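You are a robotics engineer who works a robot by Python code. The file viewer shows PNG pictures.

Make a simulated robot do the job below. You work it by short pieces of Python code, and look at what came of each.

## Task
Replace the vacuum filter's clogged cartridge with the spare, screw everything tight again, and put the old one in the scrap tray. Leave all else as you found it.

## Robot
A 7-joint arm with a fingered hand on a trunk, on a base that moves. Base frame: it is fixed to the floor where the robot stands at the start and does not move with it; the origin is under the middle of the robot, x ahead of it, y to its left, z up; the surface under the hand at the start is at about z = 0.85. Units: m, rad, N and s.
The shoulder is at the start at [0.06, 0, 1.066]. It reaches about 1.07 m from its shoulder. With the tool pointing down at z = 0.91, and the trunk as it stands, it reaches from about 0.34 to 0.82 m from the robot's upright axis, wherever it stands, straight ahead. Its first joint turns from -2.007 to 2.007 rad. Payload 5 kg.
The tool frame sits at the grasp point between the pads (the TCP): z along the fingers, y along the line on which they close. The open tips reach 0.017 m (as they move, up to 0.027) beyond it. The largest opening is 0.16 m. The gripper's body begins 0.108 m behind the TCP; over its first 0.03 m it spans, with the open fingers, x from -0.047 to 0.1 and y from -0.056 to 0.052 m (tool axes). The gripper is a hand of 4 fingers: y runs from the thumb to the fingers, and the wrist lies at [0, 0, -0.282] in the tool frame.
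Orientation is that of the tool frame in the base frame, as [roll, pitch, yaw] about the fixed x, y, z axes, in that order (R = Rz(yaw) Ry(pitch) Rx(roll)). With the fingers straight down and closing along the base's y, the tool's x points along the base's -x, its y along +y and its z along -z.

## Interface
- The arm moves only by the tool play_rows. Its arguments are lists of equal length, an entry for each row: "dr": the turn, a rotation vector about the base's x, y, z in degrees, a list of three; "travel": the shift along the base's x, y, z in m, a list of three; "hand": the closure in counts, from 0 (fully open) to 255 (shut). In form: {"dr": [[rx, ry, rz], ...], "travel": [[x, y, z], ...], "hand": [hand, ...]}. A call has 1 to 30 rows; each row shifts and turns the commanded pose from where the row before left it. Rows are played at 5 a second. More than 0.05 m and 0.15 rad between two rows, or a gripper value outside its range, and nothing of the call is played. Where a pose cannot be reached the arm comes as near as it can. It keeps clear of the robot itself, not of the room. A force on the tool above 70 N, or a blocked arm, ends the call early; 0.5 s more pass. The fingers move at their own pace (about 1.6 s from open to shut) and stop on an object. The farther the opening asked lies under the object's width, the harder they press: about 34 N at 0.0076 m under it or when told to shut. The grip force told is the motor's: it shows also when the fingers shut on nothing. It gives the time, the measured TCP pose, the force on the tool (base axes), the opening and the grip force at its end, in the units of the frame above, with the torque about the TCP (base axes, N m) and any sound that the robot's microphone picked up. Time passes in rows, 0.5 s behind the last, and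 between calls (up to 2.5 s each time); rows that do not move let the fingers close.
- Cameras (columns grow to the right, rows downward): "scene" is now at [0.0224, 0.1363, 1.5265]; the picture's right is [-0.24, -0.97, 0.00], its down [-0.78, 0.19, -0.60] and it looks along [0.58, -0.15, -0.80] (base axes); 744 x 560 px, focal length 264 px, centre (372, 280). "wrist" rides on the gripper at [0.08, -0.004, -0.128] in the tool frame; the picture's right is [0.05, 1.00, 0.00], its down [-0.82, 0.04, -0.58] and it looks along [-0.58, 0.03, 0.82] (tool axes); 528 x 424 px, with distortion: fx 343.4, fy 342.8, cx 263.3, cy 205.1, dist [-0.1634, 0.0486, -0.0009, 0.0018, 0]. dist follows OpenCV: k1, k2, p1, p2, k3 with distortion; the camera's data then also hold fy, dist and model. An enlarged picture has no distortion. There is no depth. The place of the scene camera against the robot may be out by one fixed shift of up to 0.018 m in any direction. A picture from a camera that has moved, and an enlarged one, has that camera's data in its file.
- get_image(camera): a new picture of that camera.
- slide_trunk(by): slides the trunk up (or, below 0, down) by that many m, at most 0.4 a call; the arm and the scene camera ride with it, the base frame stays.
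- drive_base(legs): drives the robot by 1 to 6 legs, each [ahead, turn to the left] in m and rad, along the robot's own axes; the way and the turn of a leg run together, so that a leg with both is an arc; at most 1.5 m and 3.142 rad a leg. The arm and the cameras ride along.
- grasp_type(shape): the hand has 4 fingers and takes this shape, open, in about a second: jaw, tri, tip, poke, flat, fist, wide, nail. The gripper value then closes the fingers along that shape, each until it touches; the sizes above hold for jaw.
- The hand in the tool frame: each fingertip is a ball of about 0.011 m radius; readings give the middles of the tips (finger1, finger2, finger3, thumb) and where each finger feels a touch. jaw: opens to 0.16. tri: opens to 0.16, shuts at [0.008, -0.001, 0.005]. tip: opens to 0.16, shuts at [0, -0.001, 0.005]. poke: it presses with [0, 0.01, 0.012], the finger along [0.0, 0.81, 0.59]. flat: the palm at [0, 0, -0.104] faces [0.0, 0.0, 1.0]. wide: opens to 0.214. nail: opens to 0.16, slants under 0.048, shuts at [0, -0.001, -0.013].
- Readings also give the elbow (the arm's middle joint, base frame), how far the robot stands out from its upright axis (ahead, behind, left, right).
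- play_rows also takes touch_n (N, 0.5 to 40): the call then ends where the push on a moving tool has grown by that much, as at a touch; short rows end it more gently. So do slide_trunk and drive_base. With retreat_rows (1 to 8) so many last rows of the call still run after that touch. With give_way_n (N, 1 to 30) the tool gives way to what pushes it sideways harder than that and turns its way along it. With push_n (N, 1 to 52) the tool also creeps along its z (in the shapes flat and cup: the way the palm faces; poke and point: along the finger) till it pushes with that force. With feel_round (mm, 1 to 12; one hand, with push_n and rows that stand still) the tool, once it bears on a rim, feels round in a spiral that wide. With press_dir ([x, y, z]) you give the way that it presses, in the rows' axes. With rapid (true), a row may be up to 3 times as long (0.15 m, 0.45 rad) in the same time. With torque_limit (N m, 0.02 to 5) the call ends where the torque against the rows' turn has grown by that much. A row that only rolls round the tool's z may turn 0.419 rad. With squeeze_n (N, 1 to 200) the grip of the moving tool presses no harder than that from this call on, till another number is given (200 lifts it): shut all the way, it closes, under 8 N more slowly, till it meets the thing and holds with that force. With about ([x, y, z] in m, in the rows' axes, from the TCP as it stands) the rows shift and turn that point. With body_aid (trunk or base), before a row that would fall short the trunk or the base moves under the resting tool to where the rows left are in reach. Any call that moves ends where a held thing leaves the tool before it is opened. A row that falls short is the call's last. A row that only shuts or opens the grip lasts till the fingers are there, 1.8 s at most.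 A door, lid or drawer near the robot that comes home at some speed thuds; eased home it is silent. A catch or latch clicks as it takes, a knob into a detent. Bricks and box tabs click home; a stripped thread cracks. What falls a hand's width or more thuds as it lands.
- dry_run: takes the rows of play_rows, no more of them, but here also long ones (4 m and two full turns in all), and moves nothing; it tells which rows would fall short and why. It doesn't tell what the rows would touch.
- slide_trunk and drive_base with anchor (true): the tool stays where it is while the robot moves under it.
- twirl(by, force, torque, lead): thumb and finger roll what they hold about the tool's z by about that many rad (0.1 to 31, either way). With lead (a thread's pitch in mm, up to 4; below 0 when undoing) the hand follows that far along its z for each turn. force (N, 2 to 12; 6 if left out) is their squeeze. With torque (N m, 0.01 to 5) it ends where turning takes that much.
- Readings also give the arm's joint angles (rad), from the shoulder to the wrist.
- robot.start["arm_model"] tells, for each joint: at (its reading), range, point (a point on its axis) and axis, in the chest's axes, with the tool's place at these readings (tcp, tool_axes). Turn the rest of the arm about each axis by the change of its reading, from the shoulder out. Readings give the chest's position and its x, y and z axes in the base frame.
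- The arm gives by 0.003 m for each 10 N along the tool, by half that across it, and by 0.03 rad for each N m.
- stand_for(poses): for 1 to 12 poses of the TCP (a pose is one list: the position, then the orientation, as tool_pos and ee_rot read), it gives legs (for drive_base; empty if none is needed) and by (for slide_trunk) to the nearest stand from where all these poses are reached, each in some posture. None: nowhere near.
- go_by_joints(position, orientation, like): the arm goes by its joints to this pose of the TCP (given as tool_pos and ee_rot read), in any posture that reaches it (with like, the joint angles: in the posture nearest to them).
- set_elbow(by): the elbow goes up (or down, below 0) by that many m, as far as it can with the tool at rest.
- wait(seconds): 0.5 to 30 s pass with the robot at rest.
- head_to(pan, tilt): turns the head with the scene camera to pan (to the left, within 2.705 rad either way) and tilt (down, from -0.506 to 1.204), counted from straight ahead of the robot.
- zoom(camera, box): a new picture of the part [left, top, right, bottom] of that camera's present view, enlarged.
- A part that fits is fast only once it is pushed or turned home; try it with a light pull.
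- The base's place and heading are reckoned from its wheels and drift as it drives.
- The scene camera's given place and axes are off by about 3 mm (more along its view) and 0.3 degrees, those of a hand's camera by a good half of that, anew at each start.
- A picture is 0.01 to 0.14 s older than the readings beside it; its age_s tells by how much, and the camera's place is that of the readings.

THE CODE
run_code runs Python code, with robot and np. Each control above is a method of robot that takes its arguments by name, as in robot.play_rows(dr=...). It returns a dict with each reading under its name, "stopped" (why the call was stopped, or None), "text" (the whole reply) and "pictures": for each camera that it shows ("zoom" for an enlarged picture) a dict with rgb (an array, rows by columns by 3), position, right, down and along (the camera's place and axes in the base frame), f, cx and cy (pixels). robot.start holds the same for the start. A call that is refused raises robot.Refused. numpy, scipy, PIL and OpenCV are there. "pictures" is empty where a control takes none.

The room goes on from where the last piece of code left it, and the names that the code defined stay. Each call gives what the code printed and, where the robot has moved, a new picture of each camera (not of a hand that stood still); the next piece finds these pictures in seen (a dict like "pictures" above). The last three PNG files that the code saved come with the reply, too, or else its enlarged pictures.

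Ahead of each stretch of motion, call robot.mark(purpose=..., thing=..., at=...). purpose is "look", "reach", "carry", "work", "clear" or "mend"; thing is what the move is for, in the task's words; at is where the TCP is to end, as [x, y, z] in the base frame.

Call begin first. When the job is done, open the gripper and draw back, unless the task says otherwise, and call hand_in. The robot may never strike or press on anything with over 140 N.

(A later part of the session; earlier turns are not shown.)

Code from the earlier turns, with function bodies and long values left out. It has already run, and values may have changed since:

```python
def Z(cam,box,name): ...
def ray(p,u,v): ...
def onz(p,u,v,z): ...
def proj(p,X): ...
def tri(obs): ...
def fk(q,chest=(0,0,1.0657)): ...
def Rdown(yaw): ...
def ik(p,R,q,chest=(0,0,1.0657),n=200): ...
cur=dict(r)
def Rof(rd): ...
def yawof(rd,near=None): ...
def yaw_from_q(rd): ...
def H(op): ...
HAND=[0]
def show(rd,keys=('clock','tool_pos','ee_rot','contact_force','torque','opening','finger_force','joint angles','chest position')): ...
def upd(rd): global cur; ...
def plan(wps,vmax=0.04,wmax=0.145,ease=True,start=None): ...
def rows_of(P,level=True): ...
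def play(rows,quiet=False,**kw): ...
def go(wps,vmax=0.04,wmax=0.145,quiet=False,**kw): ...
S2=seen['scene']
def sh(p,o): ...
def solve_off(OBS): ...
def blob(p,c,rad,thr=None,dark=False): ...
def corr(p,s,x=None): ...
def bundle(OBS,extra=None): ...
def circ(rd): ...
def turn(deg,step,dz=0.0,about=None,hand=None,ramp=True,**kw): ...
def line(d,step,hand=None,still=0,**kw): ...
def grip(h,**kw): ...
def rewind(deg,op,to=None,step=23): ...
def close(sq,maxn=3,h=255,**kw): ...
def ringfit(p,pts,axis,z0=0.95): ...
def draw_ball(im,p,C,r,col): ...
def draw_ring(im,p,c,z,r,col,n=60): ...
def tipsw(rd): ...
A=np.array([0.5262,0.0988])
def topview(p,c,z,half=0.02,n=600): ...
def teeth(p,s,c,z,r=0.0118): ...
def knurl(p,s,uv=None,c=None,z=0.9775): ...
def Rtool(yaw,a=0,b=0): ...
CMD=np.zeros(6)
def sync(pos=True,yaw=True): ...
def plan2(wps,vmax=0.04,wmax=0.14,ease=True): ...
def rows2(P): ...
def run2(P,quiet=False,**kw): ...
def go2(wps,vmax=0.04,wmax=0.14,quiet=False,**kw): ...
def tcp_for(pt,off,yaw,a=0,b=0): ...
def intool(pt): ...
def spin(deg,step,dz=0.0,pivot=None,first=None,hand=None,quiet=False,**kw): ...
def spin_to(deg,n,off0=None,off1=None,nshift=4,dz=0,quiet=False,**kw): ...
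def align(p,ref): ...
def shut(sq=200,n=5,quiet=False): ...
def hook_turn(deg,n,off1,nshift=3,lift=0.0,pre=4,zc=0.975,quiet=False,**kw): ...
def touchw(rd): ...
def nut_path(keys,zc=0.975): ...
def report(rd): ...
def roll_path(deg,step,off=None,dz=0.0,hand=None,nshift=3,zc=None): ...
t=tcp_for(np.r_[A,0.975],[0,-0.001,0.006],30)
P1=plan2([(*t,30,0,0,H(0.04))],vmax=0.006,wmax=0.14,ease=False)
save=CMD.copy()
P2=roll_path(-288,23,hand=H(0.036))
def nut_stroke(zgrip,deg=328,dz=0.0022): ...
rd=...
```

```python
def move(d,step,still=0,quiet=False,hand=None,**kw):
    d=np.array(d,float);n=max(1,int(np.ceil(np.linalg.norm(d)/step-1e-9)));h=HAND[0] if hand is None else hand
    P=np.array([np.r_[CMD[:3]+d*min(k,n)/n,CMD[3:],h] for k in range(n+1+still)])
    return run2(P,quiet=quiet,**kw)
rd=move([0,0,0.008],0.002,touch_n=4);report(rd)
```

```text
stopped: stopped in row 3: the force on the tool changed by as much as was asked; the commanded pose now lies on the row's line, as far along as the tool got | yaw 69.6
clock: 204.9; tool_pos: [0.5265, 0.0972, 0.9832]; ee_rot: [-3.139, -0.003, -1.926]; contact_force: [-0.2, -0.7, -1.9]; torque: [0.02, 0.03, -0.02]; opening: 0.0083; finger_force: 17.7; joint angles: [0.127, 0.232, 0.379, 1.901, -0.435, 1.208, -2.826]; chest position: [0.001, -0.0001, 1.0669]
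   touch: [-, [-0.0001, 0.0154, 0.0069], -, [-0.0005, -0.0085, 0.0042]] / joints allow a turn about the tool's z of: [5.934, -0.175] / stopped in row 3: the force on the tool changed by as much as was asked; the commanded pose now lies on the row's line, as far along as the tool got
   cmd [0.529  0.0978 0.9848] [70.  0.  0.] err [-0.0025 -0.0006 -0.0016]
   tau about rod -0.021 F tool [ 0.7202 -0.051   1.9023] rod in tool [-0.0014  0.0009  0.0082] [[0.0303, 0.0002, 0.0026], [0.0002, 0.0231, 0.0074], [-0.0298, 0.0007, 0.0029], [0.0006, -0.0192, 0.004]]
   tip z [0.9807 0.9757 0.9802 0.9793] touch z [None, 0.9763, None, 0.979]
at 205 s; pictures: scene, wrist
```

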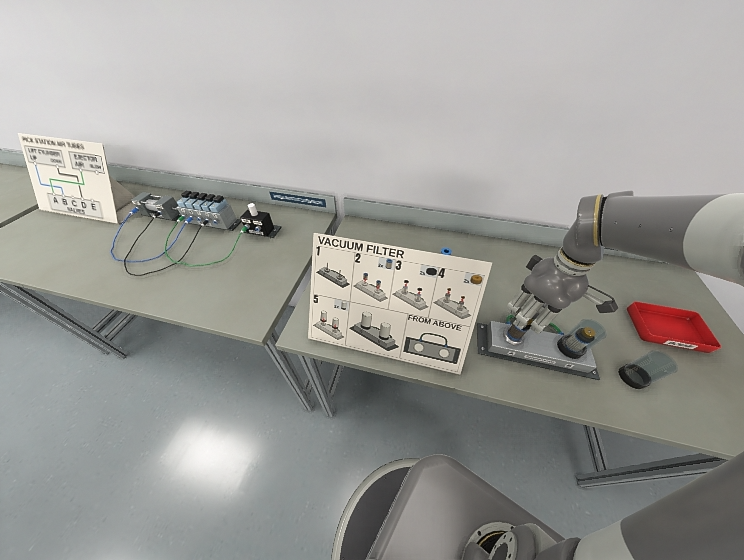

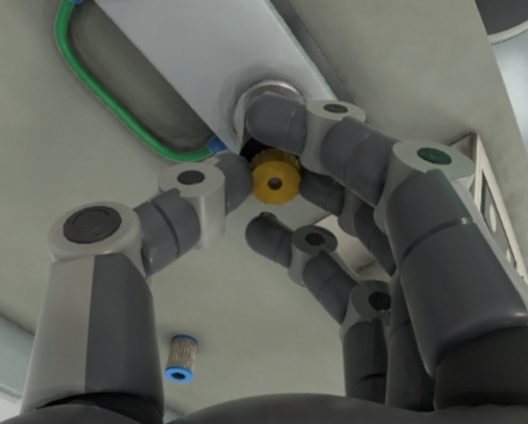

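```python
def nut_stroke(zgrip,deg=328,dz=0.0038):
    grip(H(0.036),quiet=True)
    run2(roll_path(-258-np.degrees(CMD[3]),23,off=[0,-0.001],dz=zgrip-CMD[2],nshift=8),quiet=True)
    e=cur['tool_pos'][2]-(zgrip-0.001);print('z before grip',cur['tool_pos'],round(e,4))
    if abs(e)>0.0016:
        CMD[2]+=e; move([0,0,-e],0.005,quiet=True)
    shut(20,n=4,quiet=True)
    rd=run2(roll_path(deg,22,off=[0,0.003],dz=dz),torque_limit=0.3);report(rd)
    return rd
CMD[2]=0.9855
rd=nut_stroke(0.9836)
w32=Z('wrist',[225,148,315,220],'a.png')
a25=Z('scene',[497,305,541,349],'b.png')
```

```text
z before grip [0.5239, 0.0989, 0.9812] -0.0014
stopped: None | yaw 70.3
clock: 215.7; tool_pos: [0.5295, 0.0956, 0.9843]; ee_rot: [3.137, -0.001, -1.915]; contact_force: [0.2, 1.1, -6.7]; torque: [0.0, 0.04, -0.05]; opening: 0.0067; finger_force: 20.3; joint angles: [0.129, 0.234, 0.375, 1.894, -0.431, 1.216, -2.847]; chest position: [0.0013, 0.0001, 1.0668]
   touch: [-, [-0.0003, 0.0164, 0.0073], -, [0.0001, -0.0083, 0.0037]] / joints allow a turn about the tool's z of: [6.109, -0.175]
   cmd [0.529  0.0978 0.9874] [70.  0.  0.] err [ 0.0005 -0.0022 -0.0031]
   tau about rod -0.046 F tool [-1.1097  0.1522  6.6997] rod in tool [-0.0019  0.0041  0.0093] [[0.03, -0.0019, 0.0024], [0.0006, 0.0238, 0.0067], [-0.0303, -0.0017, 0.0021], [0.0, -0.0169, 0.0039]]
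   tip z [0.9819 0.9777 0.9822 0.9803] touch z [None, 0.9771, None, 0.9806]
at 216 s; pictures: scene, wrist, a.png, b.png
```

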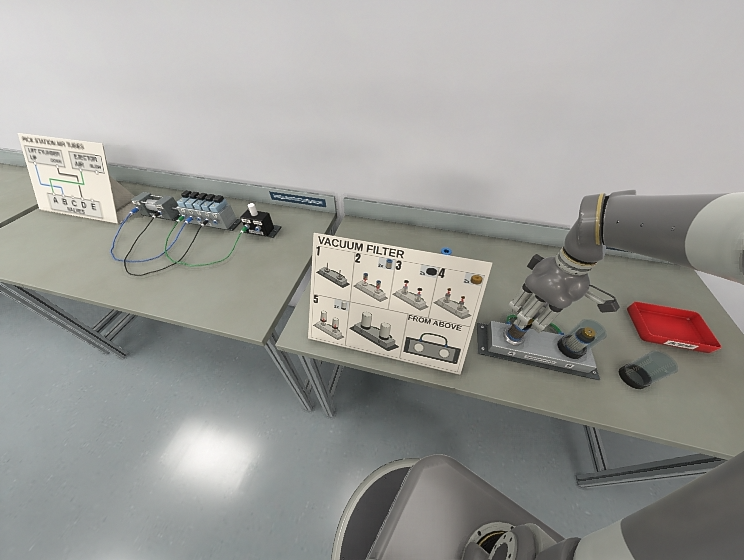

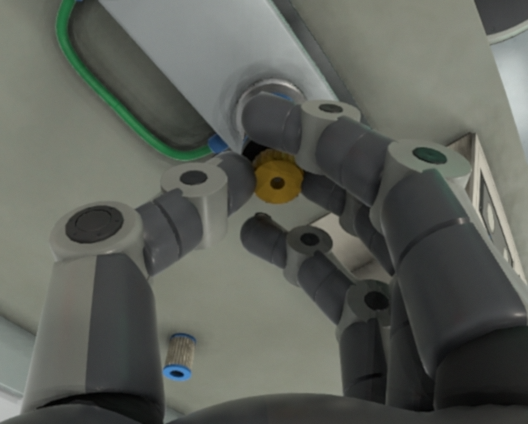

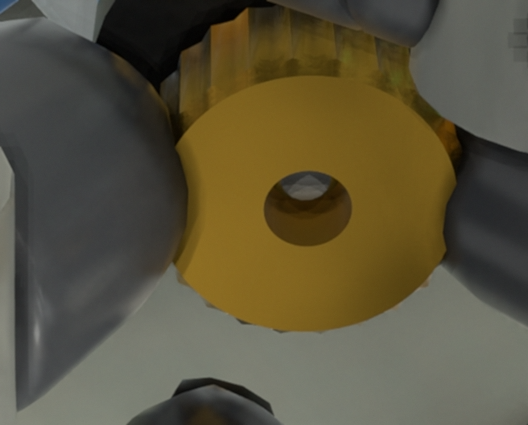

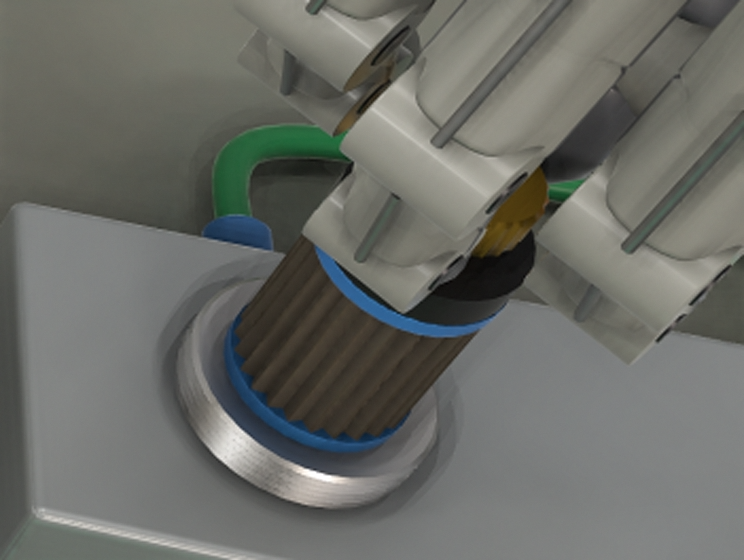

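```python
NST=4;zg=0.9836
for i in range(3):
    zg+=0.0009;NST+=1
    rd=nut_stroke(zg+0.0005,dz=0.0033)
    if rd['stopped'] or rd['contact_force'][2]>-2.2:break
print(NST)
w33=Z('wrist',[225,148,315,220],'a.png')
a26=Z('scene',[497,305,541,349],'b.png')
```

```text
z before grip [0.5235, 0.0983, 0.9821] -0.0019
stopped: None | yaw 70.2
clock: 227.9; tool_pos: [0.5282, 0.0975, 0.9867]; ee_rot: [-3.142, -0.001, -1.916]; contact_force: [-0.1, 0.7, -1.2]; torque: [0.0, -0.01, 0.02]; opening: 0.0086; finger_force: 19.4; joint angles: [0.12, 0.225, 0.368, 1.894, -0.429, 1.222, -2.847]; chest position: [0.0001, 0.0001, 1.0659]
   touch: [-, [0.0001, 0.0162, 0.0065], -, [0.0007, -0.0074, 0.0044]] / joints allow a turn about the tool's z of: [6.109, -0.175]
   cmd [0.529  0.0978 0.9883] [70.  0.  0.] err [-0.0008 -0.0003 -0.0016]
   tau about rod 0.021 F tool [-0.6261  0.3305  1.1995] rod in tool [-0.0006  0.0023  0.0117] [[0.0296, -0.0005, 0.0019], [-0.0005, 0.0234, 0.0084], [-0.0307, -0.0009, 0.0017], [0.0003, -0.0178, 0.0032]]
   tip z [0.9848 0.9783 0.985  0.9835] touch z [None, 0.9802, None, 0.9823]
5
at 228 s; pictures: scene, wrist, a.png, b.png
```

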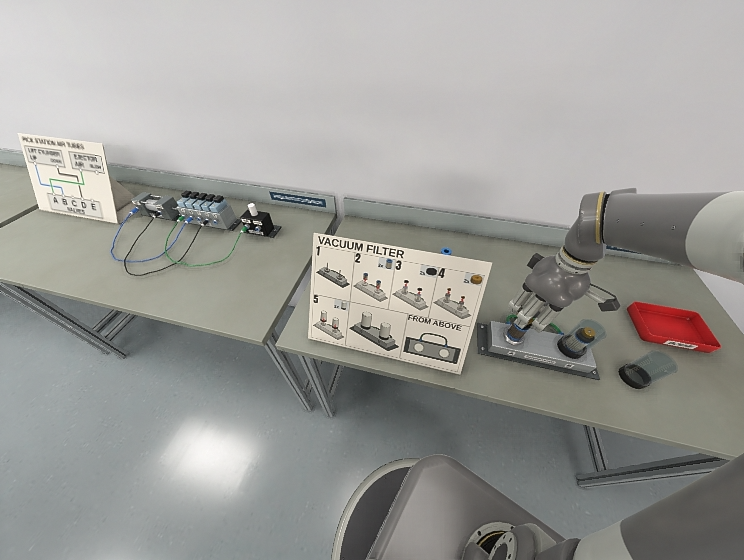

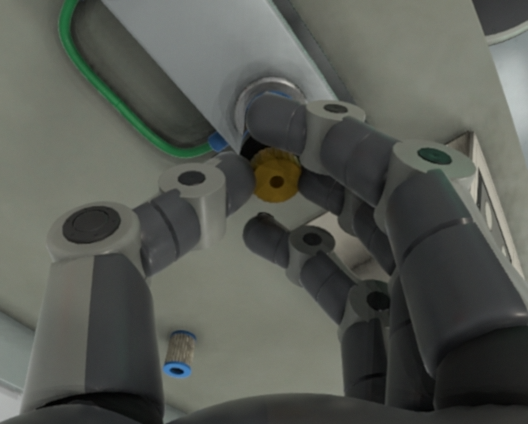

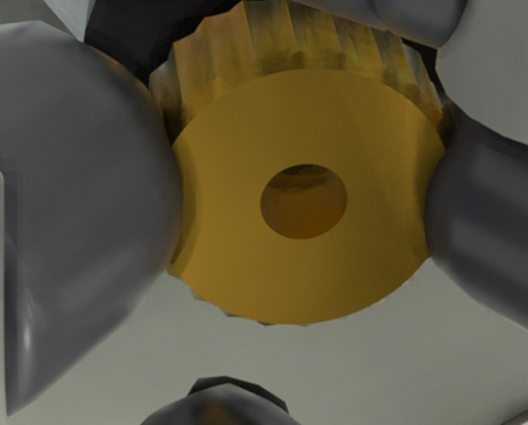

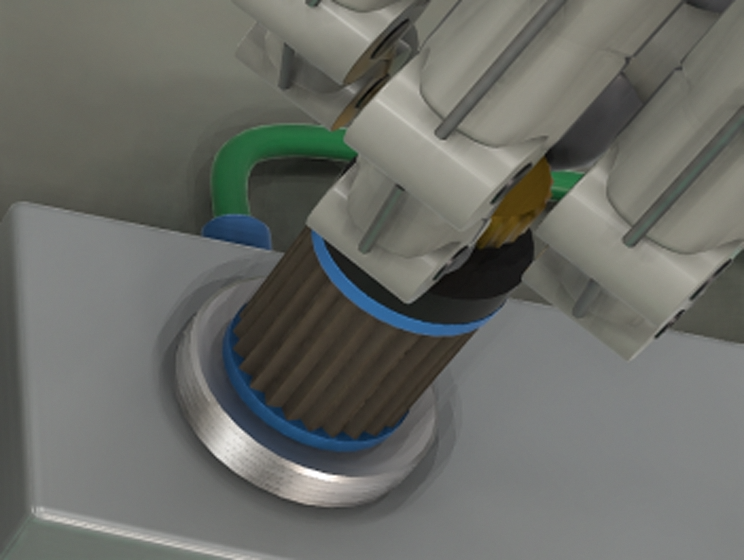

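```python
robot.mark(purpose='carry',thing='nut of filter A',at=[0.685,0.17,0.868])
rd=move([0,0,0.02],0.004,touch_n=4);report(rd)
w34=Z('wrist',[190,100,370,244],'a.png')
a27=Z('scene',[497,300,541,344],'b.png')
```

```text
stopped: None | yaw 69.9
clock: 229.4; tool_pos: [0.5278, 0.0968, 1.0092]; ee_rot: [-3.139, 0.0, -1.921]; contact_force: [-0.1, -0.4, -0.5]; torque: [0.0, 0.01, 0.0]; opening: 0.0071; finger_force: 20.0; joint angles: [0.124, 0.201, 0.368, 1.868, -0.438, 1.281, -2.871]; chest position: [0.0, 0.0001, 1.0659]
   touch: [-, [0.0, 0.0155, 0.0072], -, [0.0008, -0.0076, 0.0039]] / joints allow a turn about the tool's z of: [5.934, -0.175]
   cmd [0.529  0.0978 1.0083] [70.  0.  0.] err [-0.0012 -0.001   0.0009]
   tau about rod -0.001 F tool [ 0.41   -0.042   0.5001] rod in tool [-0.0013  0.0023  0.0342] [[0.0297, -0.0005, 0.0017], [0.0, 0.0228, 0.0076], [-0.0307, -0.0009, 0.0017], [0.0002, -0.0179, 0.0041]]
   tip z [1.0075 1.0015 1.0075 1.0051] touch z [None, 1.002, None, 1.0053]
at 229 s; pictures: scene, wrist, a.png, b.png
```

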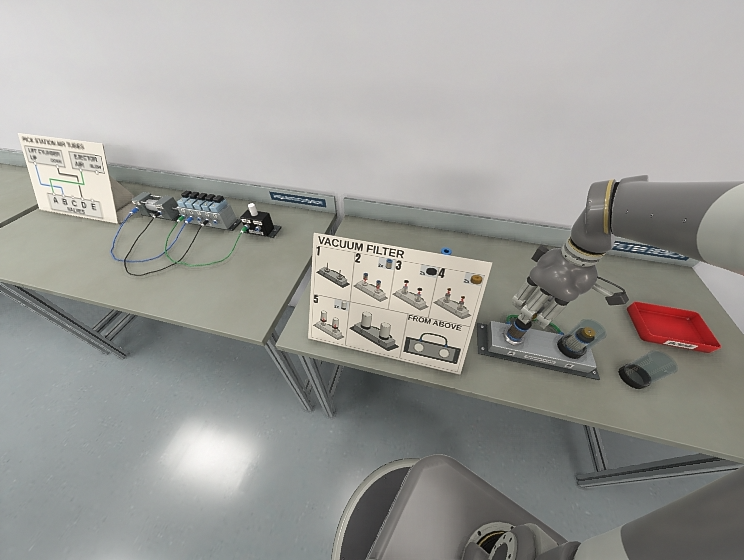

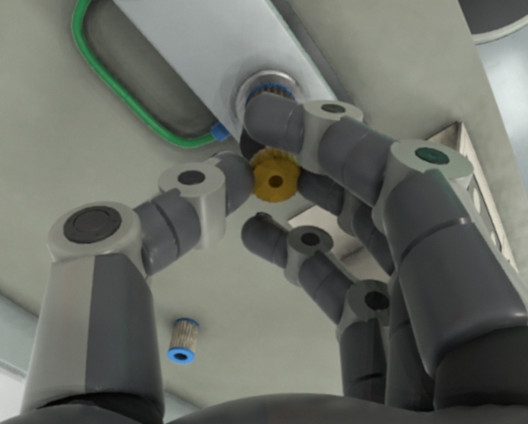

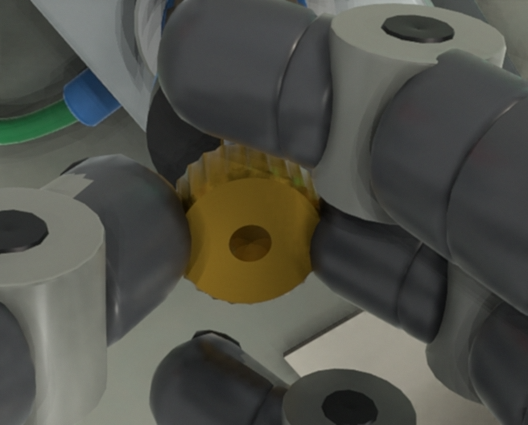

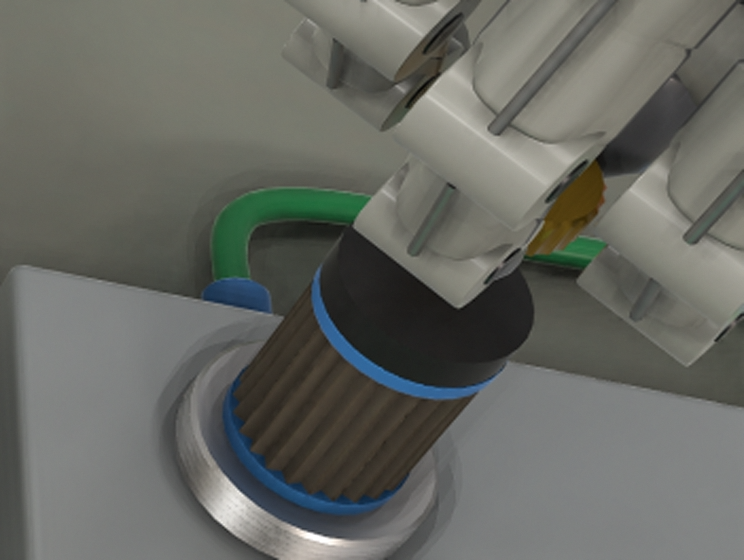

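```python
NUT=np.array([0.69,0.16])
wps=[(0.56,0.108,1.015,66,0,0,255),(0.66,0.15,0.975,52,0,0,255),(NUT[0],NUT[1],0.91,48,0,0,255),(NUT[0],NUT[1],0.878,48,0,0,255)]
P=plan2(wps,vmax=0.03);print(robot.dry_run(**rows2(P))['text'])
rd=run2(P)
if not rd['stopped']:
    rd=move([0,0,-0.016],0.002,touch_n=2.5);report(rd)
w35=Z('wrist',[190,100,370,244],'a.png')
c=proj(corr(S2,1),np.r_[NUT,0.86])[0];s35=Z('scene',[c[0]-30,c[1]-25,c[0]+30,c[1]+20],'b.png')
```

```text
every row is in reach
fingertips at the last pose, as now bent (base frame): [[0.67, 0.136, 0.876], [0.672, 0.175, 0.871], [0.71, 0.181, 0.876], [0.703, 0.147, 0.874]]
stopped: None | yaw 47.9
clock: 232.0; tool_pos: [0.6885, 0.1593, 0.8782]; ee_rot: [-3.141, 0.001, -2.305]; contact_force: [-0.3, 0.3, -0.2]; torque: [0.02, -0.01, 0.01]; opening: 0.0062; finger_force: 20.2; joint angles: [-0.07, 0.756, 0.281, 1.365, -0.562, 1.236, -2.363]; chest position: [0.0003, 0.0001, 1.0659]
   touch: [-, [0.0001, 0.0145, 0.0067], -, [0.001, -0.0088, 0.0037]] / joints allow a turn about the tool's z of: [6.283, -0.698]
   cmd [0.69  0.16  0.878] [48.  0.  0.] err [-0.0015 -0.0007  0.0002]
stopped: stopped in row 6: the force on the tool changed by as much as was asked; the commanded pose now lies on the row's line, as far along as the tool got | yaw 47.9
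clock: 233.6; tool_pos: [0.6895, 0.1594, 0.8699]; ee_rot: [-3.141, 0.003, -2.305]; contact_force: [0.3, -0.3, 0.9]; torque: [-0.02, 0.04, 0.03]; opening: 0.0062; finger_force: 19.7; joint angles: [-0.07, 0.768, 0.281, 1.367, -0.56, 1.218, -2.356]; chest position: [0.0002, 0.0001, 1.0659]
   touch: [-, [-0.0002, 0.0156, 0.0085], -, [0.0012, -0.01, 0.0044]] / joints allow a turn about the tool's z of: [6.283, -0.698] / stopped in row 6: the force on the tool changed by as much as was asked; the commanded pose now lies on the row's line, as far along as the tool got
   cmd [0.69   0.16   0.8699] [48.  0.  0.] err [-0.0005 -0.0006  0.    ]
   tau about rod -0.037 F tool [ 0.019  -0.4242 -0.8998] rod in tool [ 0.1541  0.0806 -0.1056] [[0.0297, -0.0017, 0.0019], [-0.0006, 0.0224, 0.0072], [-0.0302, -0.0018, 0.0023], [0.0001, -0.0191, 0.004]]
   tip z [0.8679 0.8627 0.8677 0.8659] touch z [None, 0.8614, None, 0.8655]
at 234 s; pictures: scene, wrist, a.png, b.png
```

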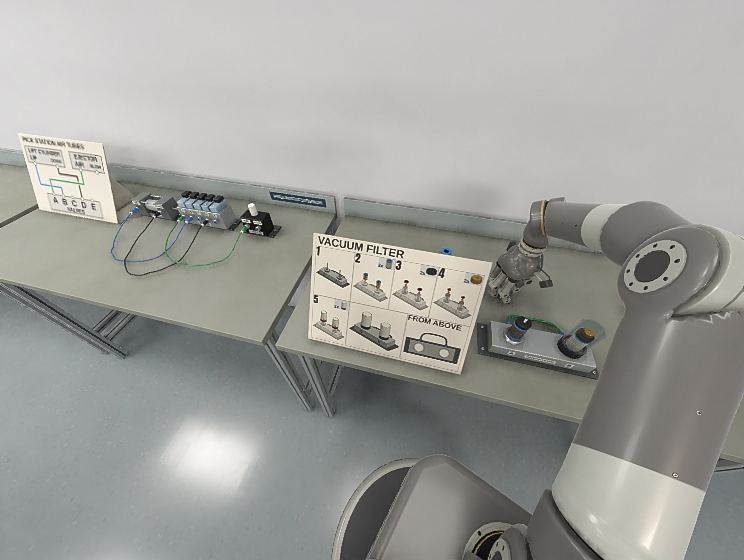

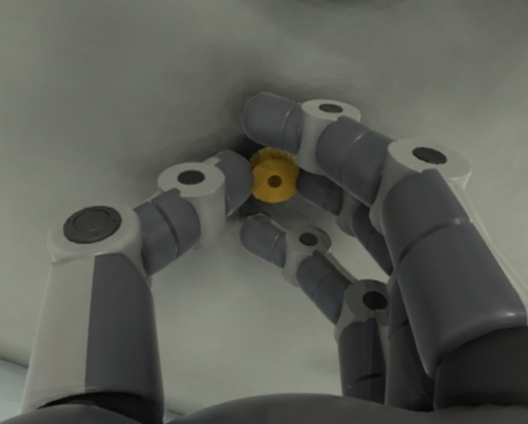

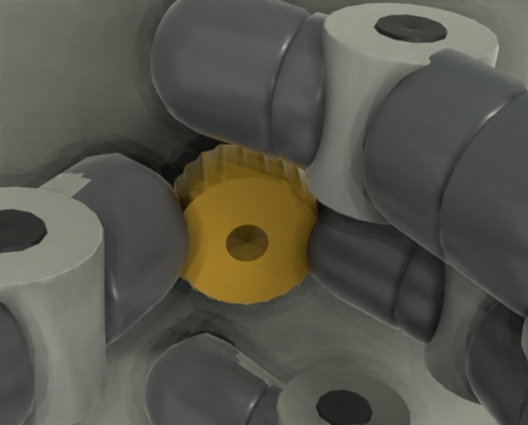

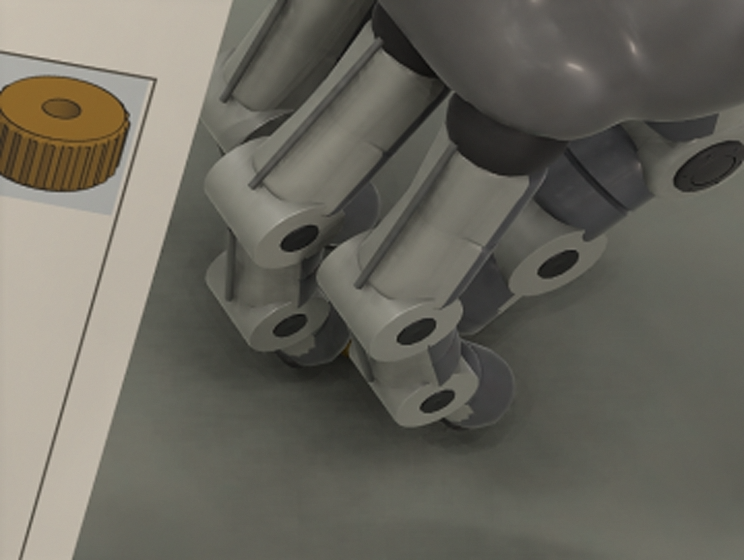

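```python
a28=Z('scene',[497,300,541,344],'b.png')
robot.mark(purpose='clear',thing='nut of filter A',at=[0.685,0.158,0.91])
rd=grip(H(0.04),quiet=True)
w36=Z('wrist',[190,100,370,244],'a.png')
NUTREL=dict(cur)
robot.mark(purpose='reach',thing='black disc of filter A',at=[0.526,0.099,0.964])
rd=go2([(0.686,0.159,0.915,44,0,0,H(0.05)),(0.64,0.135,1.01,10,0,0,H(0.09)),(0.565,0.105,1.04,-28,0,0,H(0.13))])
rd=upd(robot.grasp_type(shape='tip'));HAND[0]=0
c=proj(corr(S2,1),np.r_[NUT,0.86])[0];s36=Z('scene',[c[0]-30,c[1]-25,c[0]+30,c[1]+20],'c.png')
```

```text
stopped: None | yaw -27.8
clock: 238.0; tool_pos: [0.5653, 0.1055, 1.0391]; ee_rot: [-3.14, 0.0, 2.656]; contact_force: [-0.6, -0.2, 0.3]; torque: [0.0, 0.01, 0.0]; opening: 0.1276; finger_force: 0.0; joint angles: [-0.141, 0.255, 0.077, 1.698, -0.424, 1.408, -1.262]; chest position: [0.0001, 0.0001, 1.0659]
   joints allow a turn about the tool's z of: [4.363, -1.745]
   cmd [0.565 0.105 1.04 ] [-28.   0.   0.] err [ 0.0003  0.0005 -0.0009]
at 239 s; pictures: scene, wrist, b.png, a.png, c.png
```

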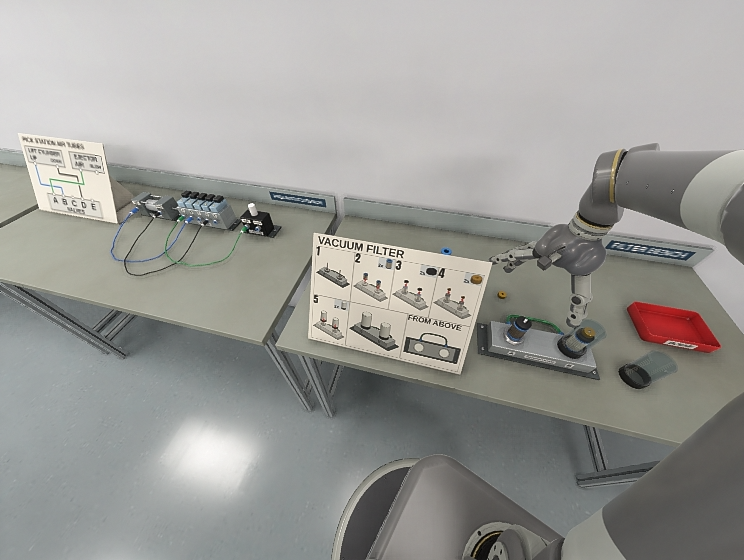

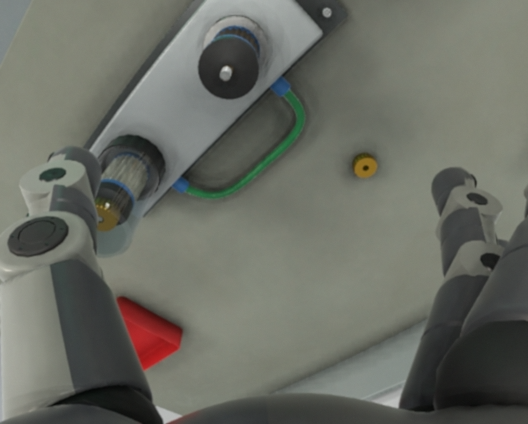

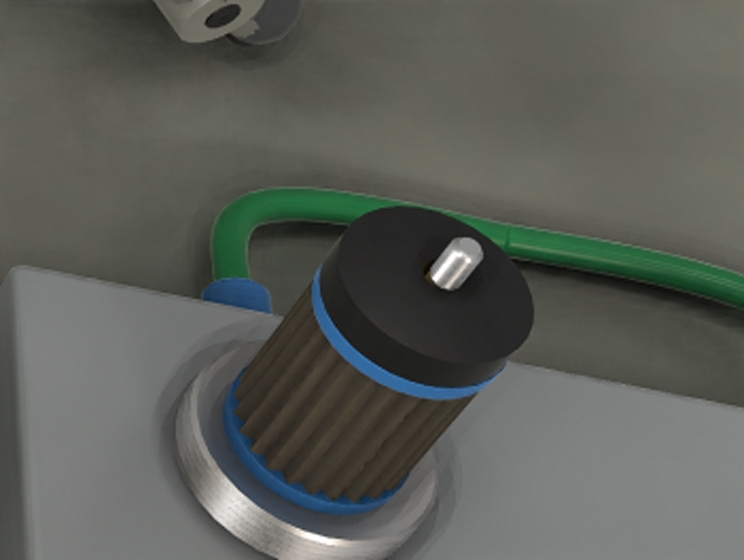

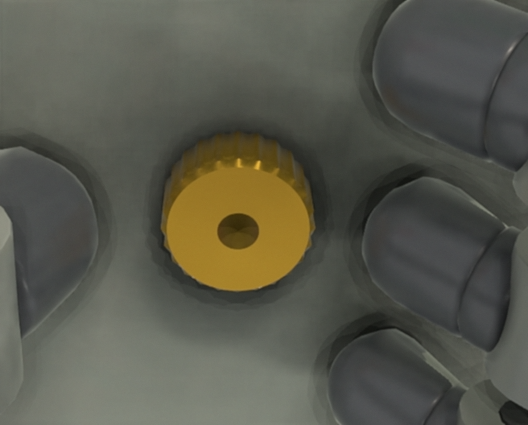

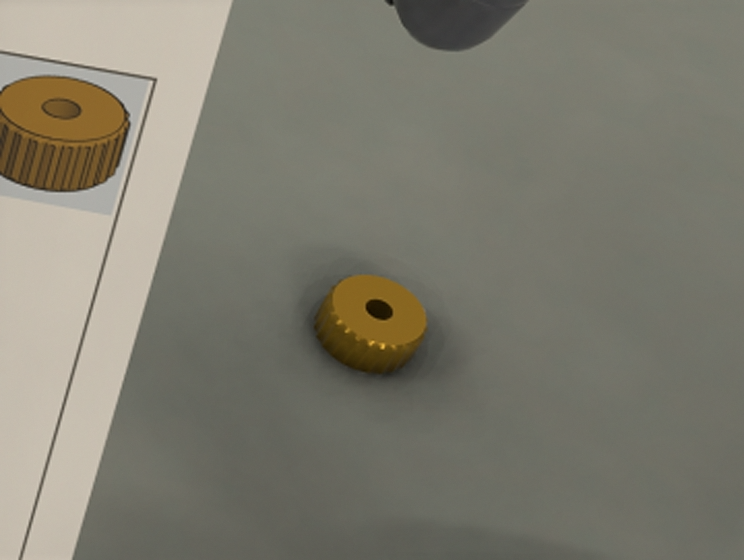

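```python
w37=Z('wrist',[320,130,410,202],'c.png')
w38=Z('wrist',[185,25,285,105],'b.png')
NUTP,e=tri([(corr(w36,0),238,231),(corr(s36,1),379,309)]);print('nut top',NUTP,e,onz(corr(w36,0),238,231,0.866))
t=tcp_for(np.r_[A,0.961],[0,-0.0012,0.005],-30,-2.5,0);print(t)
rd=go2([(t[0]+0.004,t[1],1.005,-30,-2.5,0,H(0.075)),(*t,-30,-2.5,0,H(0.052))],vmax=0.02)
print(rd['fingertips'],intool(np.r_[A,0.961]),np.array(tipsw(rd))[:,2])
a29=Z('scene',[490,295,556,355],'a.png')
```

```text
nut top [0.6904 0.1616 0.8613] [7.12504329739535e-05, 7.125043297412626e-05] [0.6887 0.1594 0.866 ]
[0.5267 0.0996 0.966 ]
stopped: None | yaw -30.0
clock: 241.2; tool_pos: [0.5258, 0.0982, 0.9641]; ee_rot: [3.094, -0.001, 2.618]; contact_force: [-0.3, 0.7, 0.4]; torque: [-0.02, -0.04, -0.05]; opening: 0.0615; finger_force: 3.5; joint angles: [-0.117, 0.216, 0.077, 1.955, -0.274, 1.103, -1.168]; chest position: [0.0, 0.0, 1.0659]
   joints allow a turn about the tool's z of: [4.363, -1.92]
   cmd [0.5267 0.0996 0.966 ] [-30.   -2.5   0. ] err [-0.0009 -0.0014 -0.0019]
[[0.0297, 0.125, -0.015], [0.0005, 0.0377, 0.0067], [-0.0298, 0.1251, -0.0151], [0.0007, -0.0482, 0.005]] [-0.      0.0006  0.0031] [0.9851 0.9592 0.9851 0.9568]
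at 241 s; pictures: scene, wrist, c.png, b.png, a.png
```

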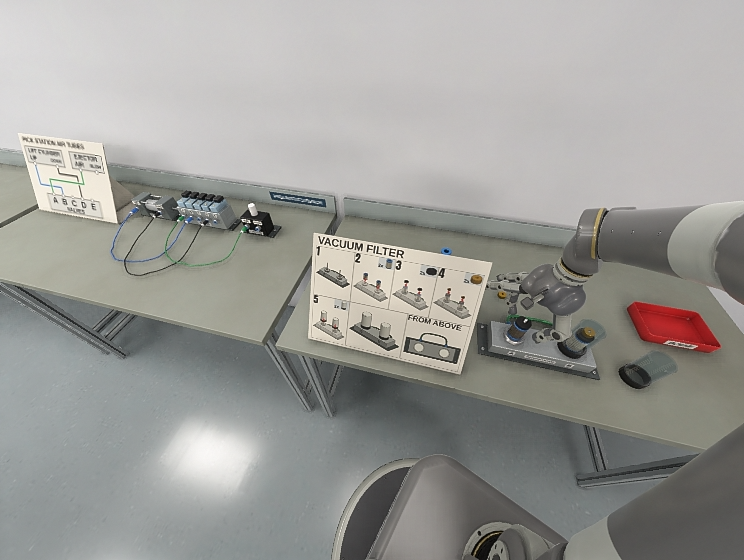

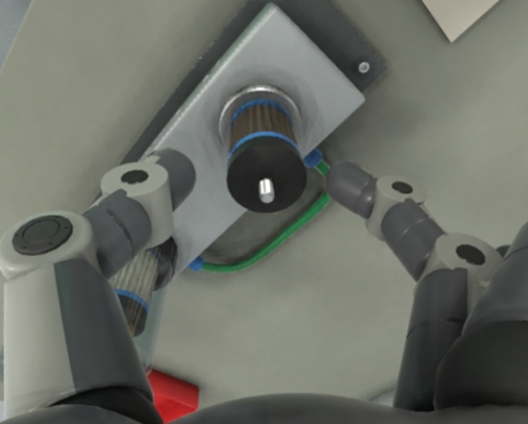

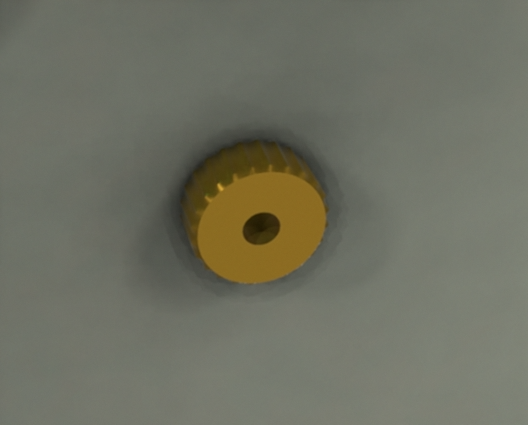

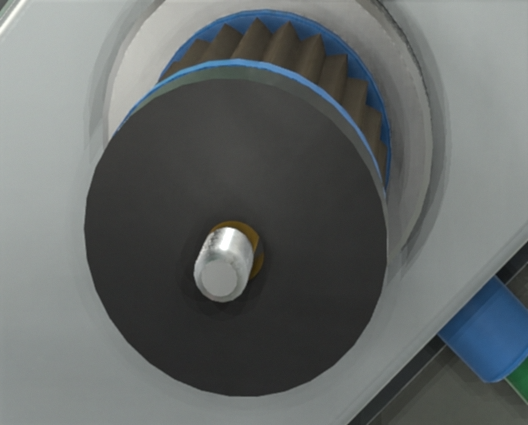

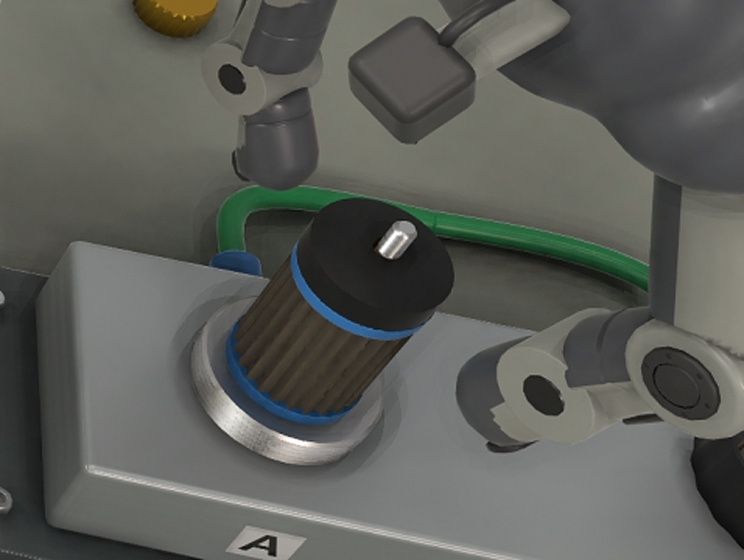

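```python
NUTP,e=tri([(corr(w36,0),238,231),(corr(s36,1),379,309),(corr(w37,0),261,229)]);print('nut top',NUTP,e)
rd=move([0.0004,0.0008,0.0018],0.003,quiet=True);print(rd['tool_pos'])
rd=shut(7,n=4);report(rd)
w39=Z('wrist',[190,110,350,238],'a.png')
a30=Z('scene',[490,295,556,355],'b.png')
```

```text
nut top [0.6902 0.1611 0.8616] [0.00034295286025402805, 0.0004623976905616109, 0.0007303597975691778]
[0.5259, 0.0991, 0.9678]
stopped: None | yaw -30.0
clock: 244.5; tool_pos: [0.5259, 0.0991, 0.9677]; ee_rot: [3.094, 0.001, 2.618]; contact_force: [0.0, -0.7, 0.6]; torque: [-0.01, 0.0, 0.02]; opening: 0.0314; finger_force: 6.6; joint angles: [-0.119, 0.213, 0.079, 1.953, -0.276, 1.107, -1.166]; chest position: [0.0002, 0.0001, 1.0659]
   mean force: [-0.09, -0.28, -0.1] / touch: [-, [-0.0009, 0.0149, 0.0056], -, [-0.0001, -0.0175, 0.004]] / joints allow a turn about the tool's z of: [4.363, -1.92]
[[0.029, 0.1002, 0.0022], [-0.0003, 0.0241, 0.0059], [-0.0303, 0.103, 0.0021], [-0.0005, -0.029, 0.0037]]
   tau about rod 0.02 F tool [-0.3506 -0.577  -0.6278] rod in tool [-0.0004  0.0002 -0.0073] [[0.029, 0.1002, 0.0022], [-0.0003, 0.0241, 0.0059], [-0.0303, 0.103, 0.0021], [-0.0005, -0.029, 0.0037]]
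   tip z [0.9702 0.963  0.9705 0.9626] touch z [None, 0.9628, None, 0.9629]
at 245 s; pictures: scene, wrist, a.png, b.png
```

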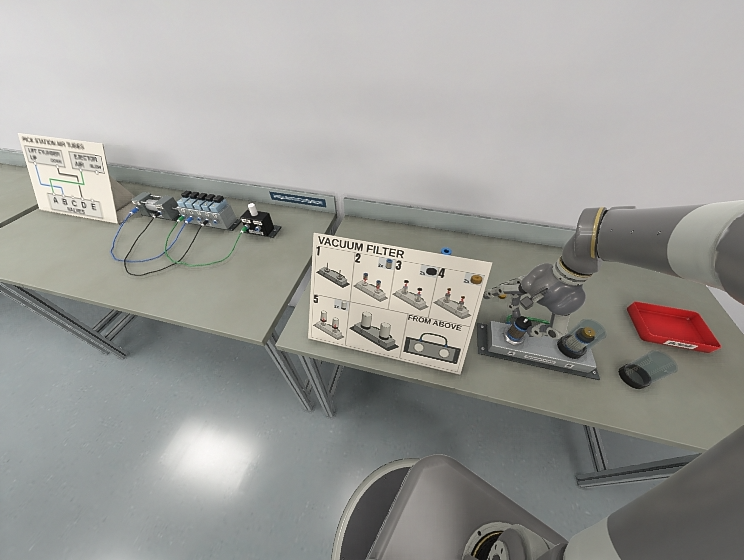

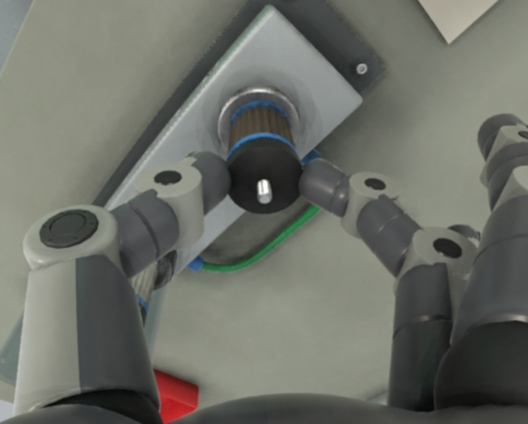

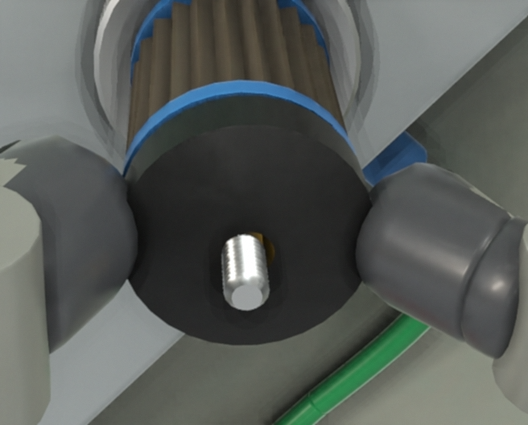

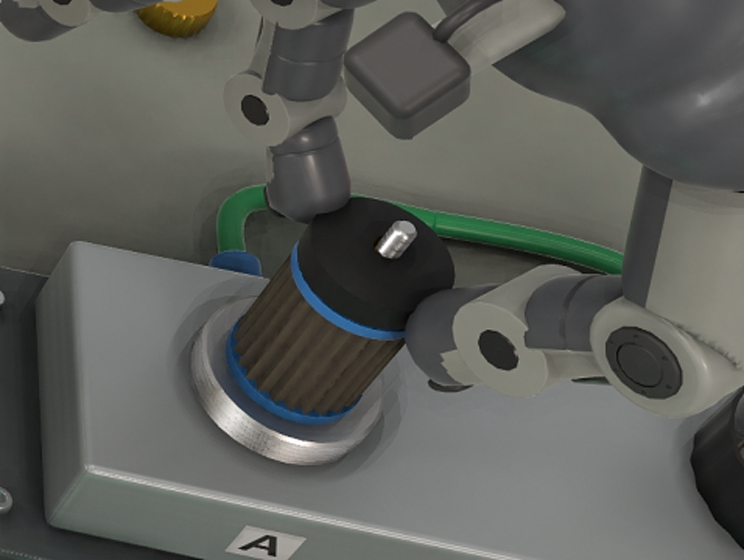

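```python
robot.mark(purpose='carry',thing='black disc of filter A',at=[0.69,0.161,0.879])
rd=move([0,0,0.034],0.005,touch_n=4);report(rd)
w40=Z('wrist',[190,90,350,218],'a.png')
a31=Z('scene',[490,285,556,345],'b.png')
```

```text
stopped: None | yaw -30.0
clock: 246.3; tool_pos: [0.5275, 0.0982, 1.0008]; ee_rot: [3.094, 0.001, 2.618]; contact_force: [-0.2, -0.2, -0.3]; torque: [-0.03, -0.02, -0.04]; opening: 0.0315; finger_force: 7.0; joint angles: [-0.117, 0.175, 0.079, 1.908, -0.307, 1.21, -1.199]; chest position: [0.0001, 0.0001, 1.0659]
   touch: [-, [-0.0012, 0.015, 0.005], -, [0.0009, -0.0182, 0.0041]] / joints allow a turn about the tool's z of: [4.363, -1.92]
   cmd [0.5271 0.1004 1.0018] [-30.   -2.5   0. ] err [ 0.0004 -0.0022 -0.001 ]
   tau about rod -0.04 F tool [ 0.0735 -0.2872  0.2866] rod in tool [ 0.0015 -0.0014  0.0258] [[0.0304, 0.0936, 0.0049], [-0.0003, 0.0241, 0.0059], [-0.0296, 0.095, 0.0048], [-0.0005, -0.029, 0.0037]]
   tip z [1.0003 0.9961 1.0006 0.9957] touch z [None, 0.9965, None, 0.9958]
at 246 s; pictures: scene, wrist, a.png, b.png
```

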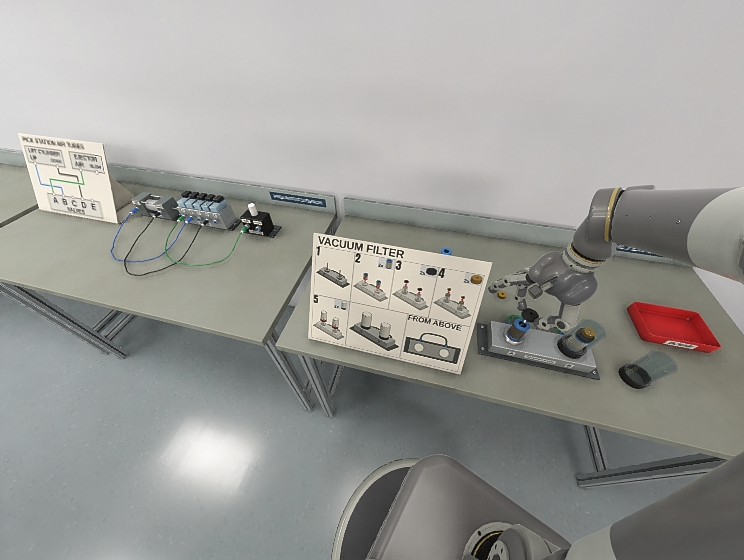

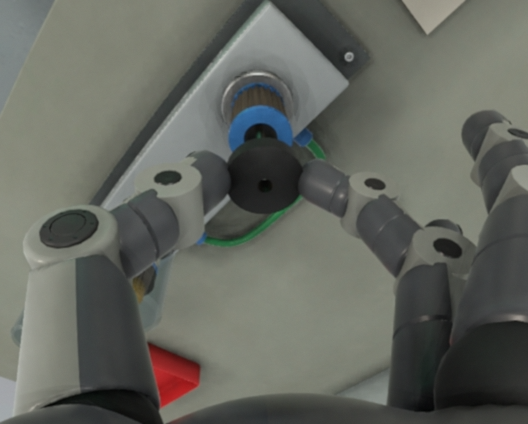

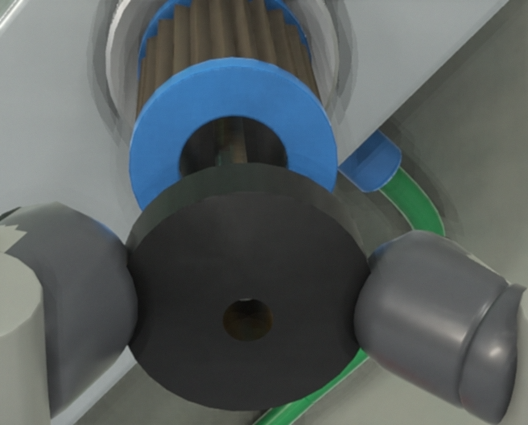

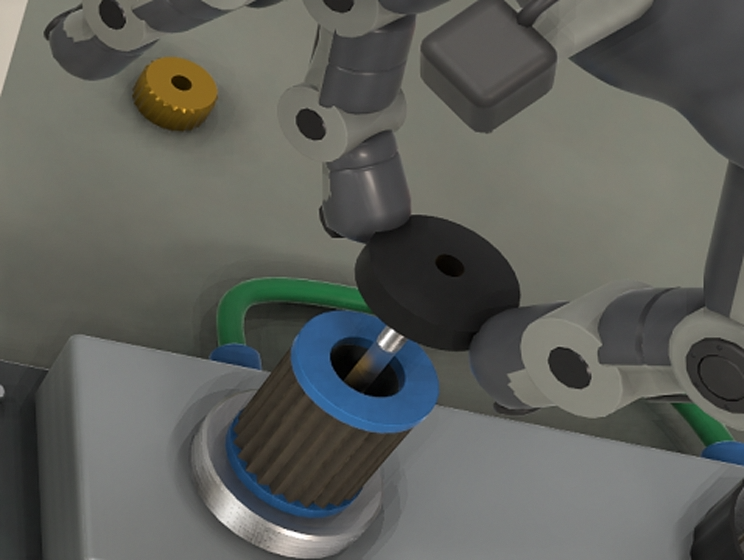

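```python
NUT=np.array([0.690,0.1607])
t=tcp_for(np.r_[NUT,0.87],[0,-0.0014,0.005],-30,-2.5,0)
rd=go2([(0.565,0.112,1.006,-30,-2.5,0,255),(0.665,0.152,0.965,-30,-2.5,0,255),(t[0],t[1],0.912,-30,-2.5,0,255),(t[0],t[1],0.887,-30,-2.5,0,255)],vmax=0.028)
s41=Z('scene',[472,268,532,313],'c.png')
rd=move([0,0,-0.016],0.0015,touch_n=1.5);report(rd)
w41=Z('wrist',[190,110,350,238],'a.png')
s42=Z('scene',[472,268,532,313],'b.png')
```

```text
stopped: None | yaw -30.0
clock: 249.0; tool_pos: [0.6895, 0.1628, 0.8865]; ee_rot: [3.094, 0.001, 2.618]; contact_force: [1.1, 0.5, -0.1]; torque: [-0.02, 0.0, 0.0]; opening: 0.0315; finger_force: 7.1; joint angles: [-0.178, 0.712, 0.091, 1.393, -0.354, 1.182, -1.11]; chest position: [0.0001, 0.0001, 1.0659]
   touch: [-, [-0.0012, 0.0154, 0.0054], -, [0.0009, -0.0177, 0.004]] / joints allow a turn about the tool's z of: [5.585, -2.094]
   cmd [0.6906 0.1617 0.887 ] [-30.   -2.5   0. ] err [-0.0011  0.0011 -0.0005]
stopped: stopped in row 11: the force on the tool changed by as much as was asked; the commanded pose now lies on the row's line, as far along as the tool got | yaw -30.0
clock: 251.7; tool_pos: [0.6914, 0.1601, 0.8745]; ee_rot: [3.094, 0.001, 2.618]; contact_force: [-0.2, 0.0, 0.3]; torque: [-0.02, 0.0, 0.02]; opening: 0.0318; finger_force: 7.0; joint angles: [-0.175, 0.73, 0.091, 1.396, -0.347, 1.155, -1.103]; chest position: [0.0002, 0.0001, 1.0659]
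   touch: [-, [-0.0012, 0.0151, 0.0052], -, [0.0012, -0.0178, 0.0032]] / joints allow a turn about the tool's z of: [5.585, -2.269] / stopped in row 11: the force on the tool changed by as much as was asked; the commanded pose now lies on the row's line, as far along as the tool got
   cmd [0.6906 0.1617 0.8745] [-30.   -2.5   0. ] err [ 0.0008 -0.0016  0.    ]
   tau about rod 0.032 F tool [ 0.1729 -0.0856 -0.3046] rod in tool [ 0.1123 -0.1307 -0.107 ] [[0.0304, 0.0936, 0.0049], [-0.0003, 0.0241, 0.0059], [-0.0296, 0.095, 0.0048], [-0.0005, -0.029, 0.0037]]
   tip z [0.874  0.8698 0.8743 0.8694] touch z [None, 0.87, None, 0.8705]
at 252 s; pictures: scene, wrist, c.png, a.png, b.png
```

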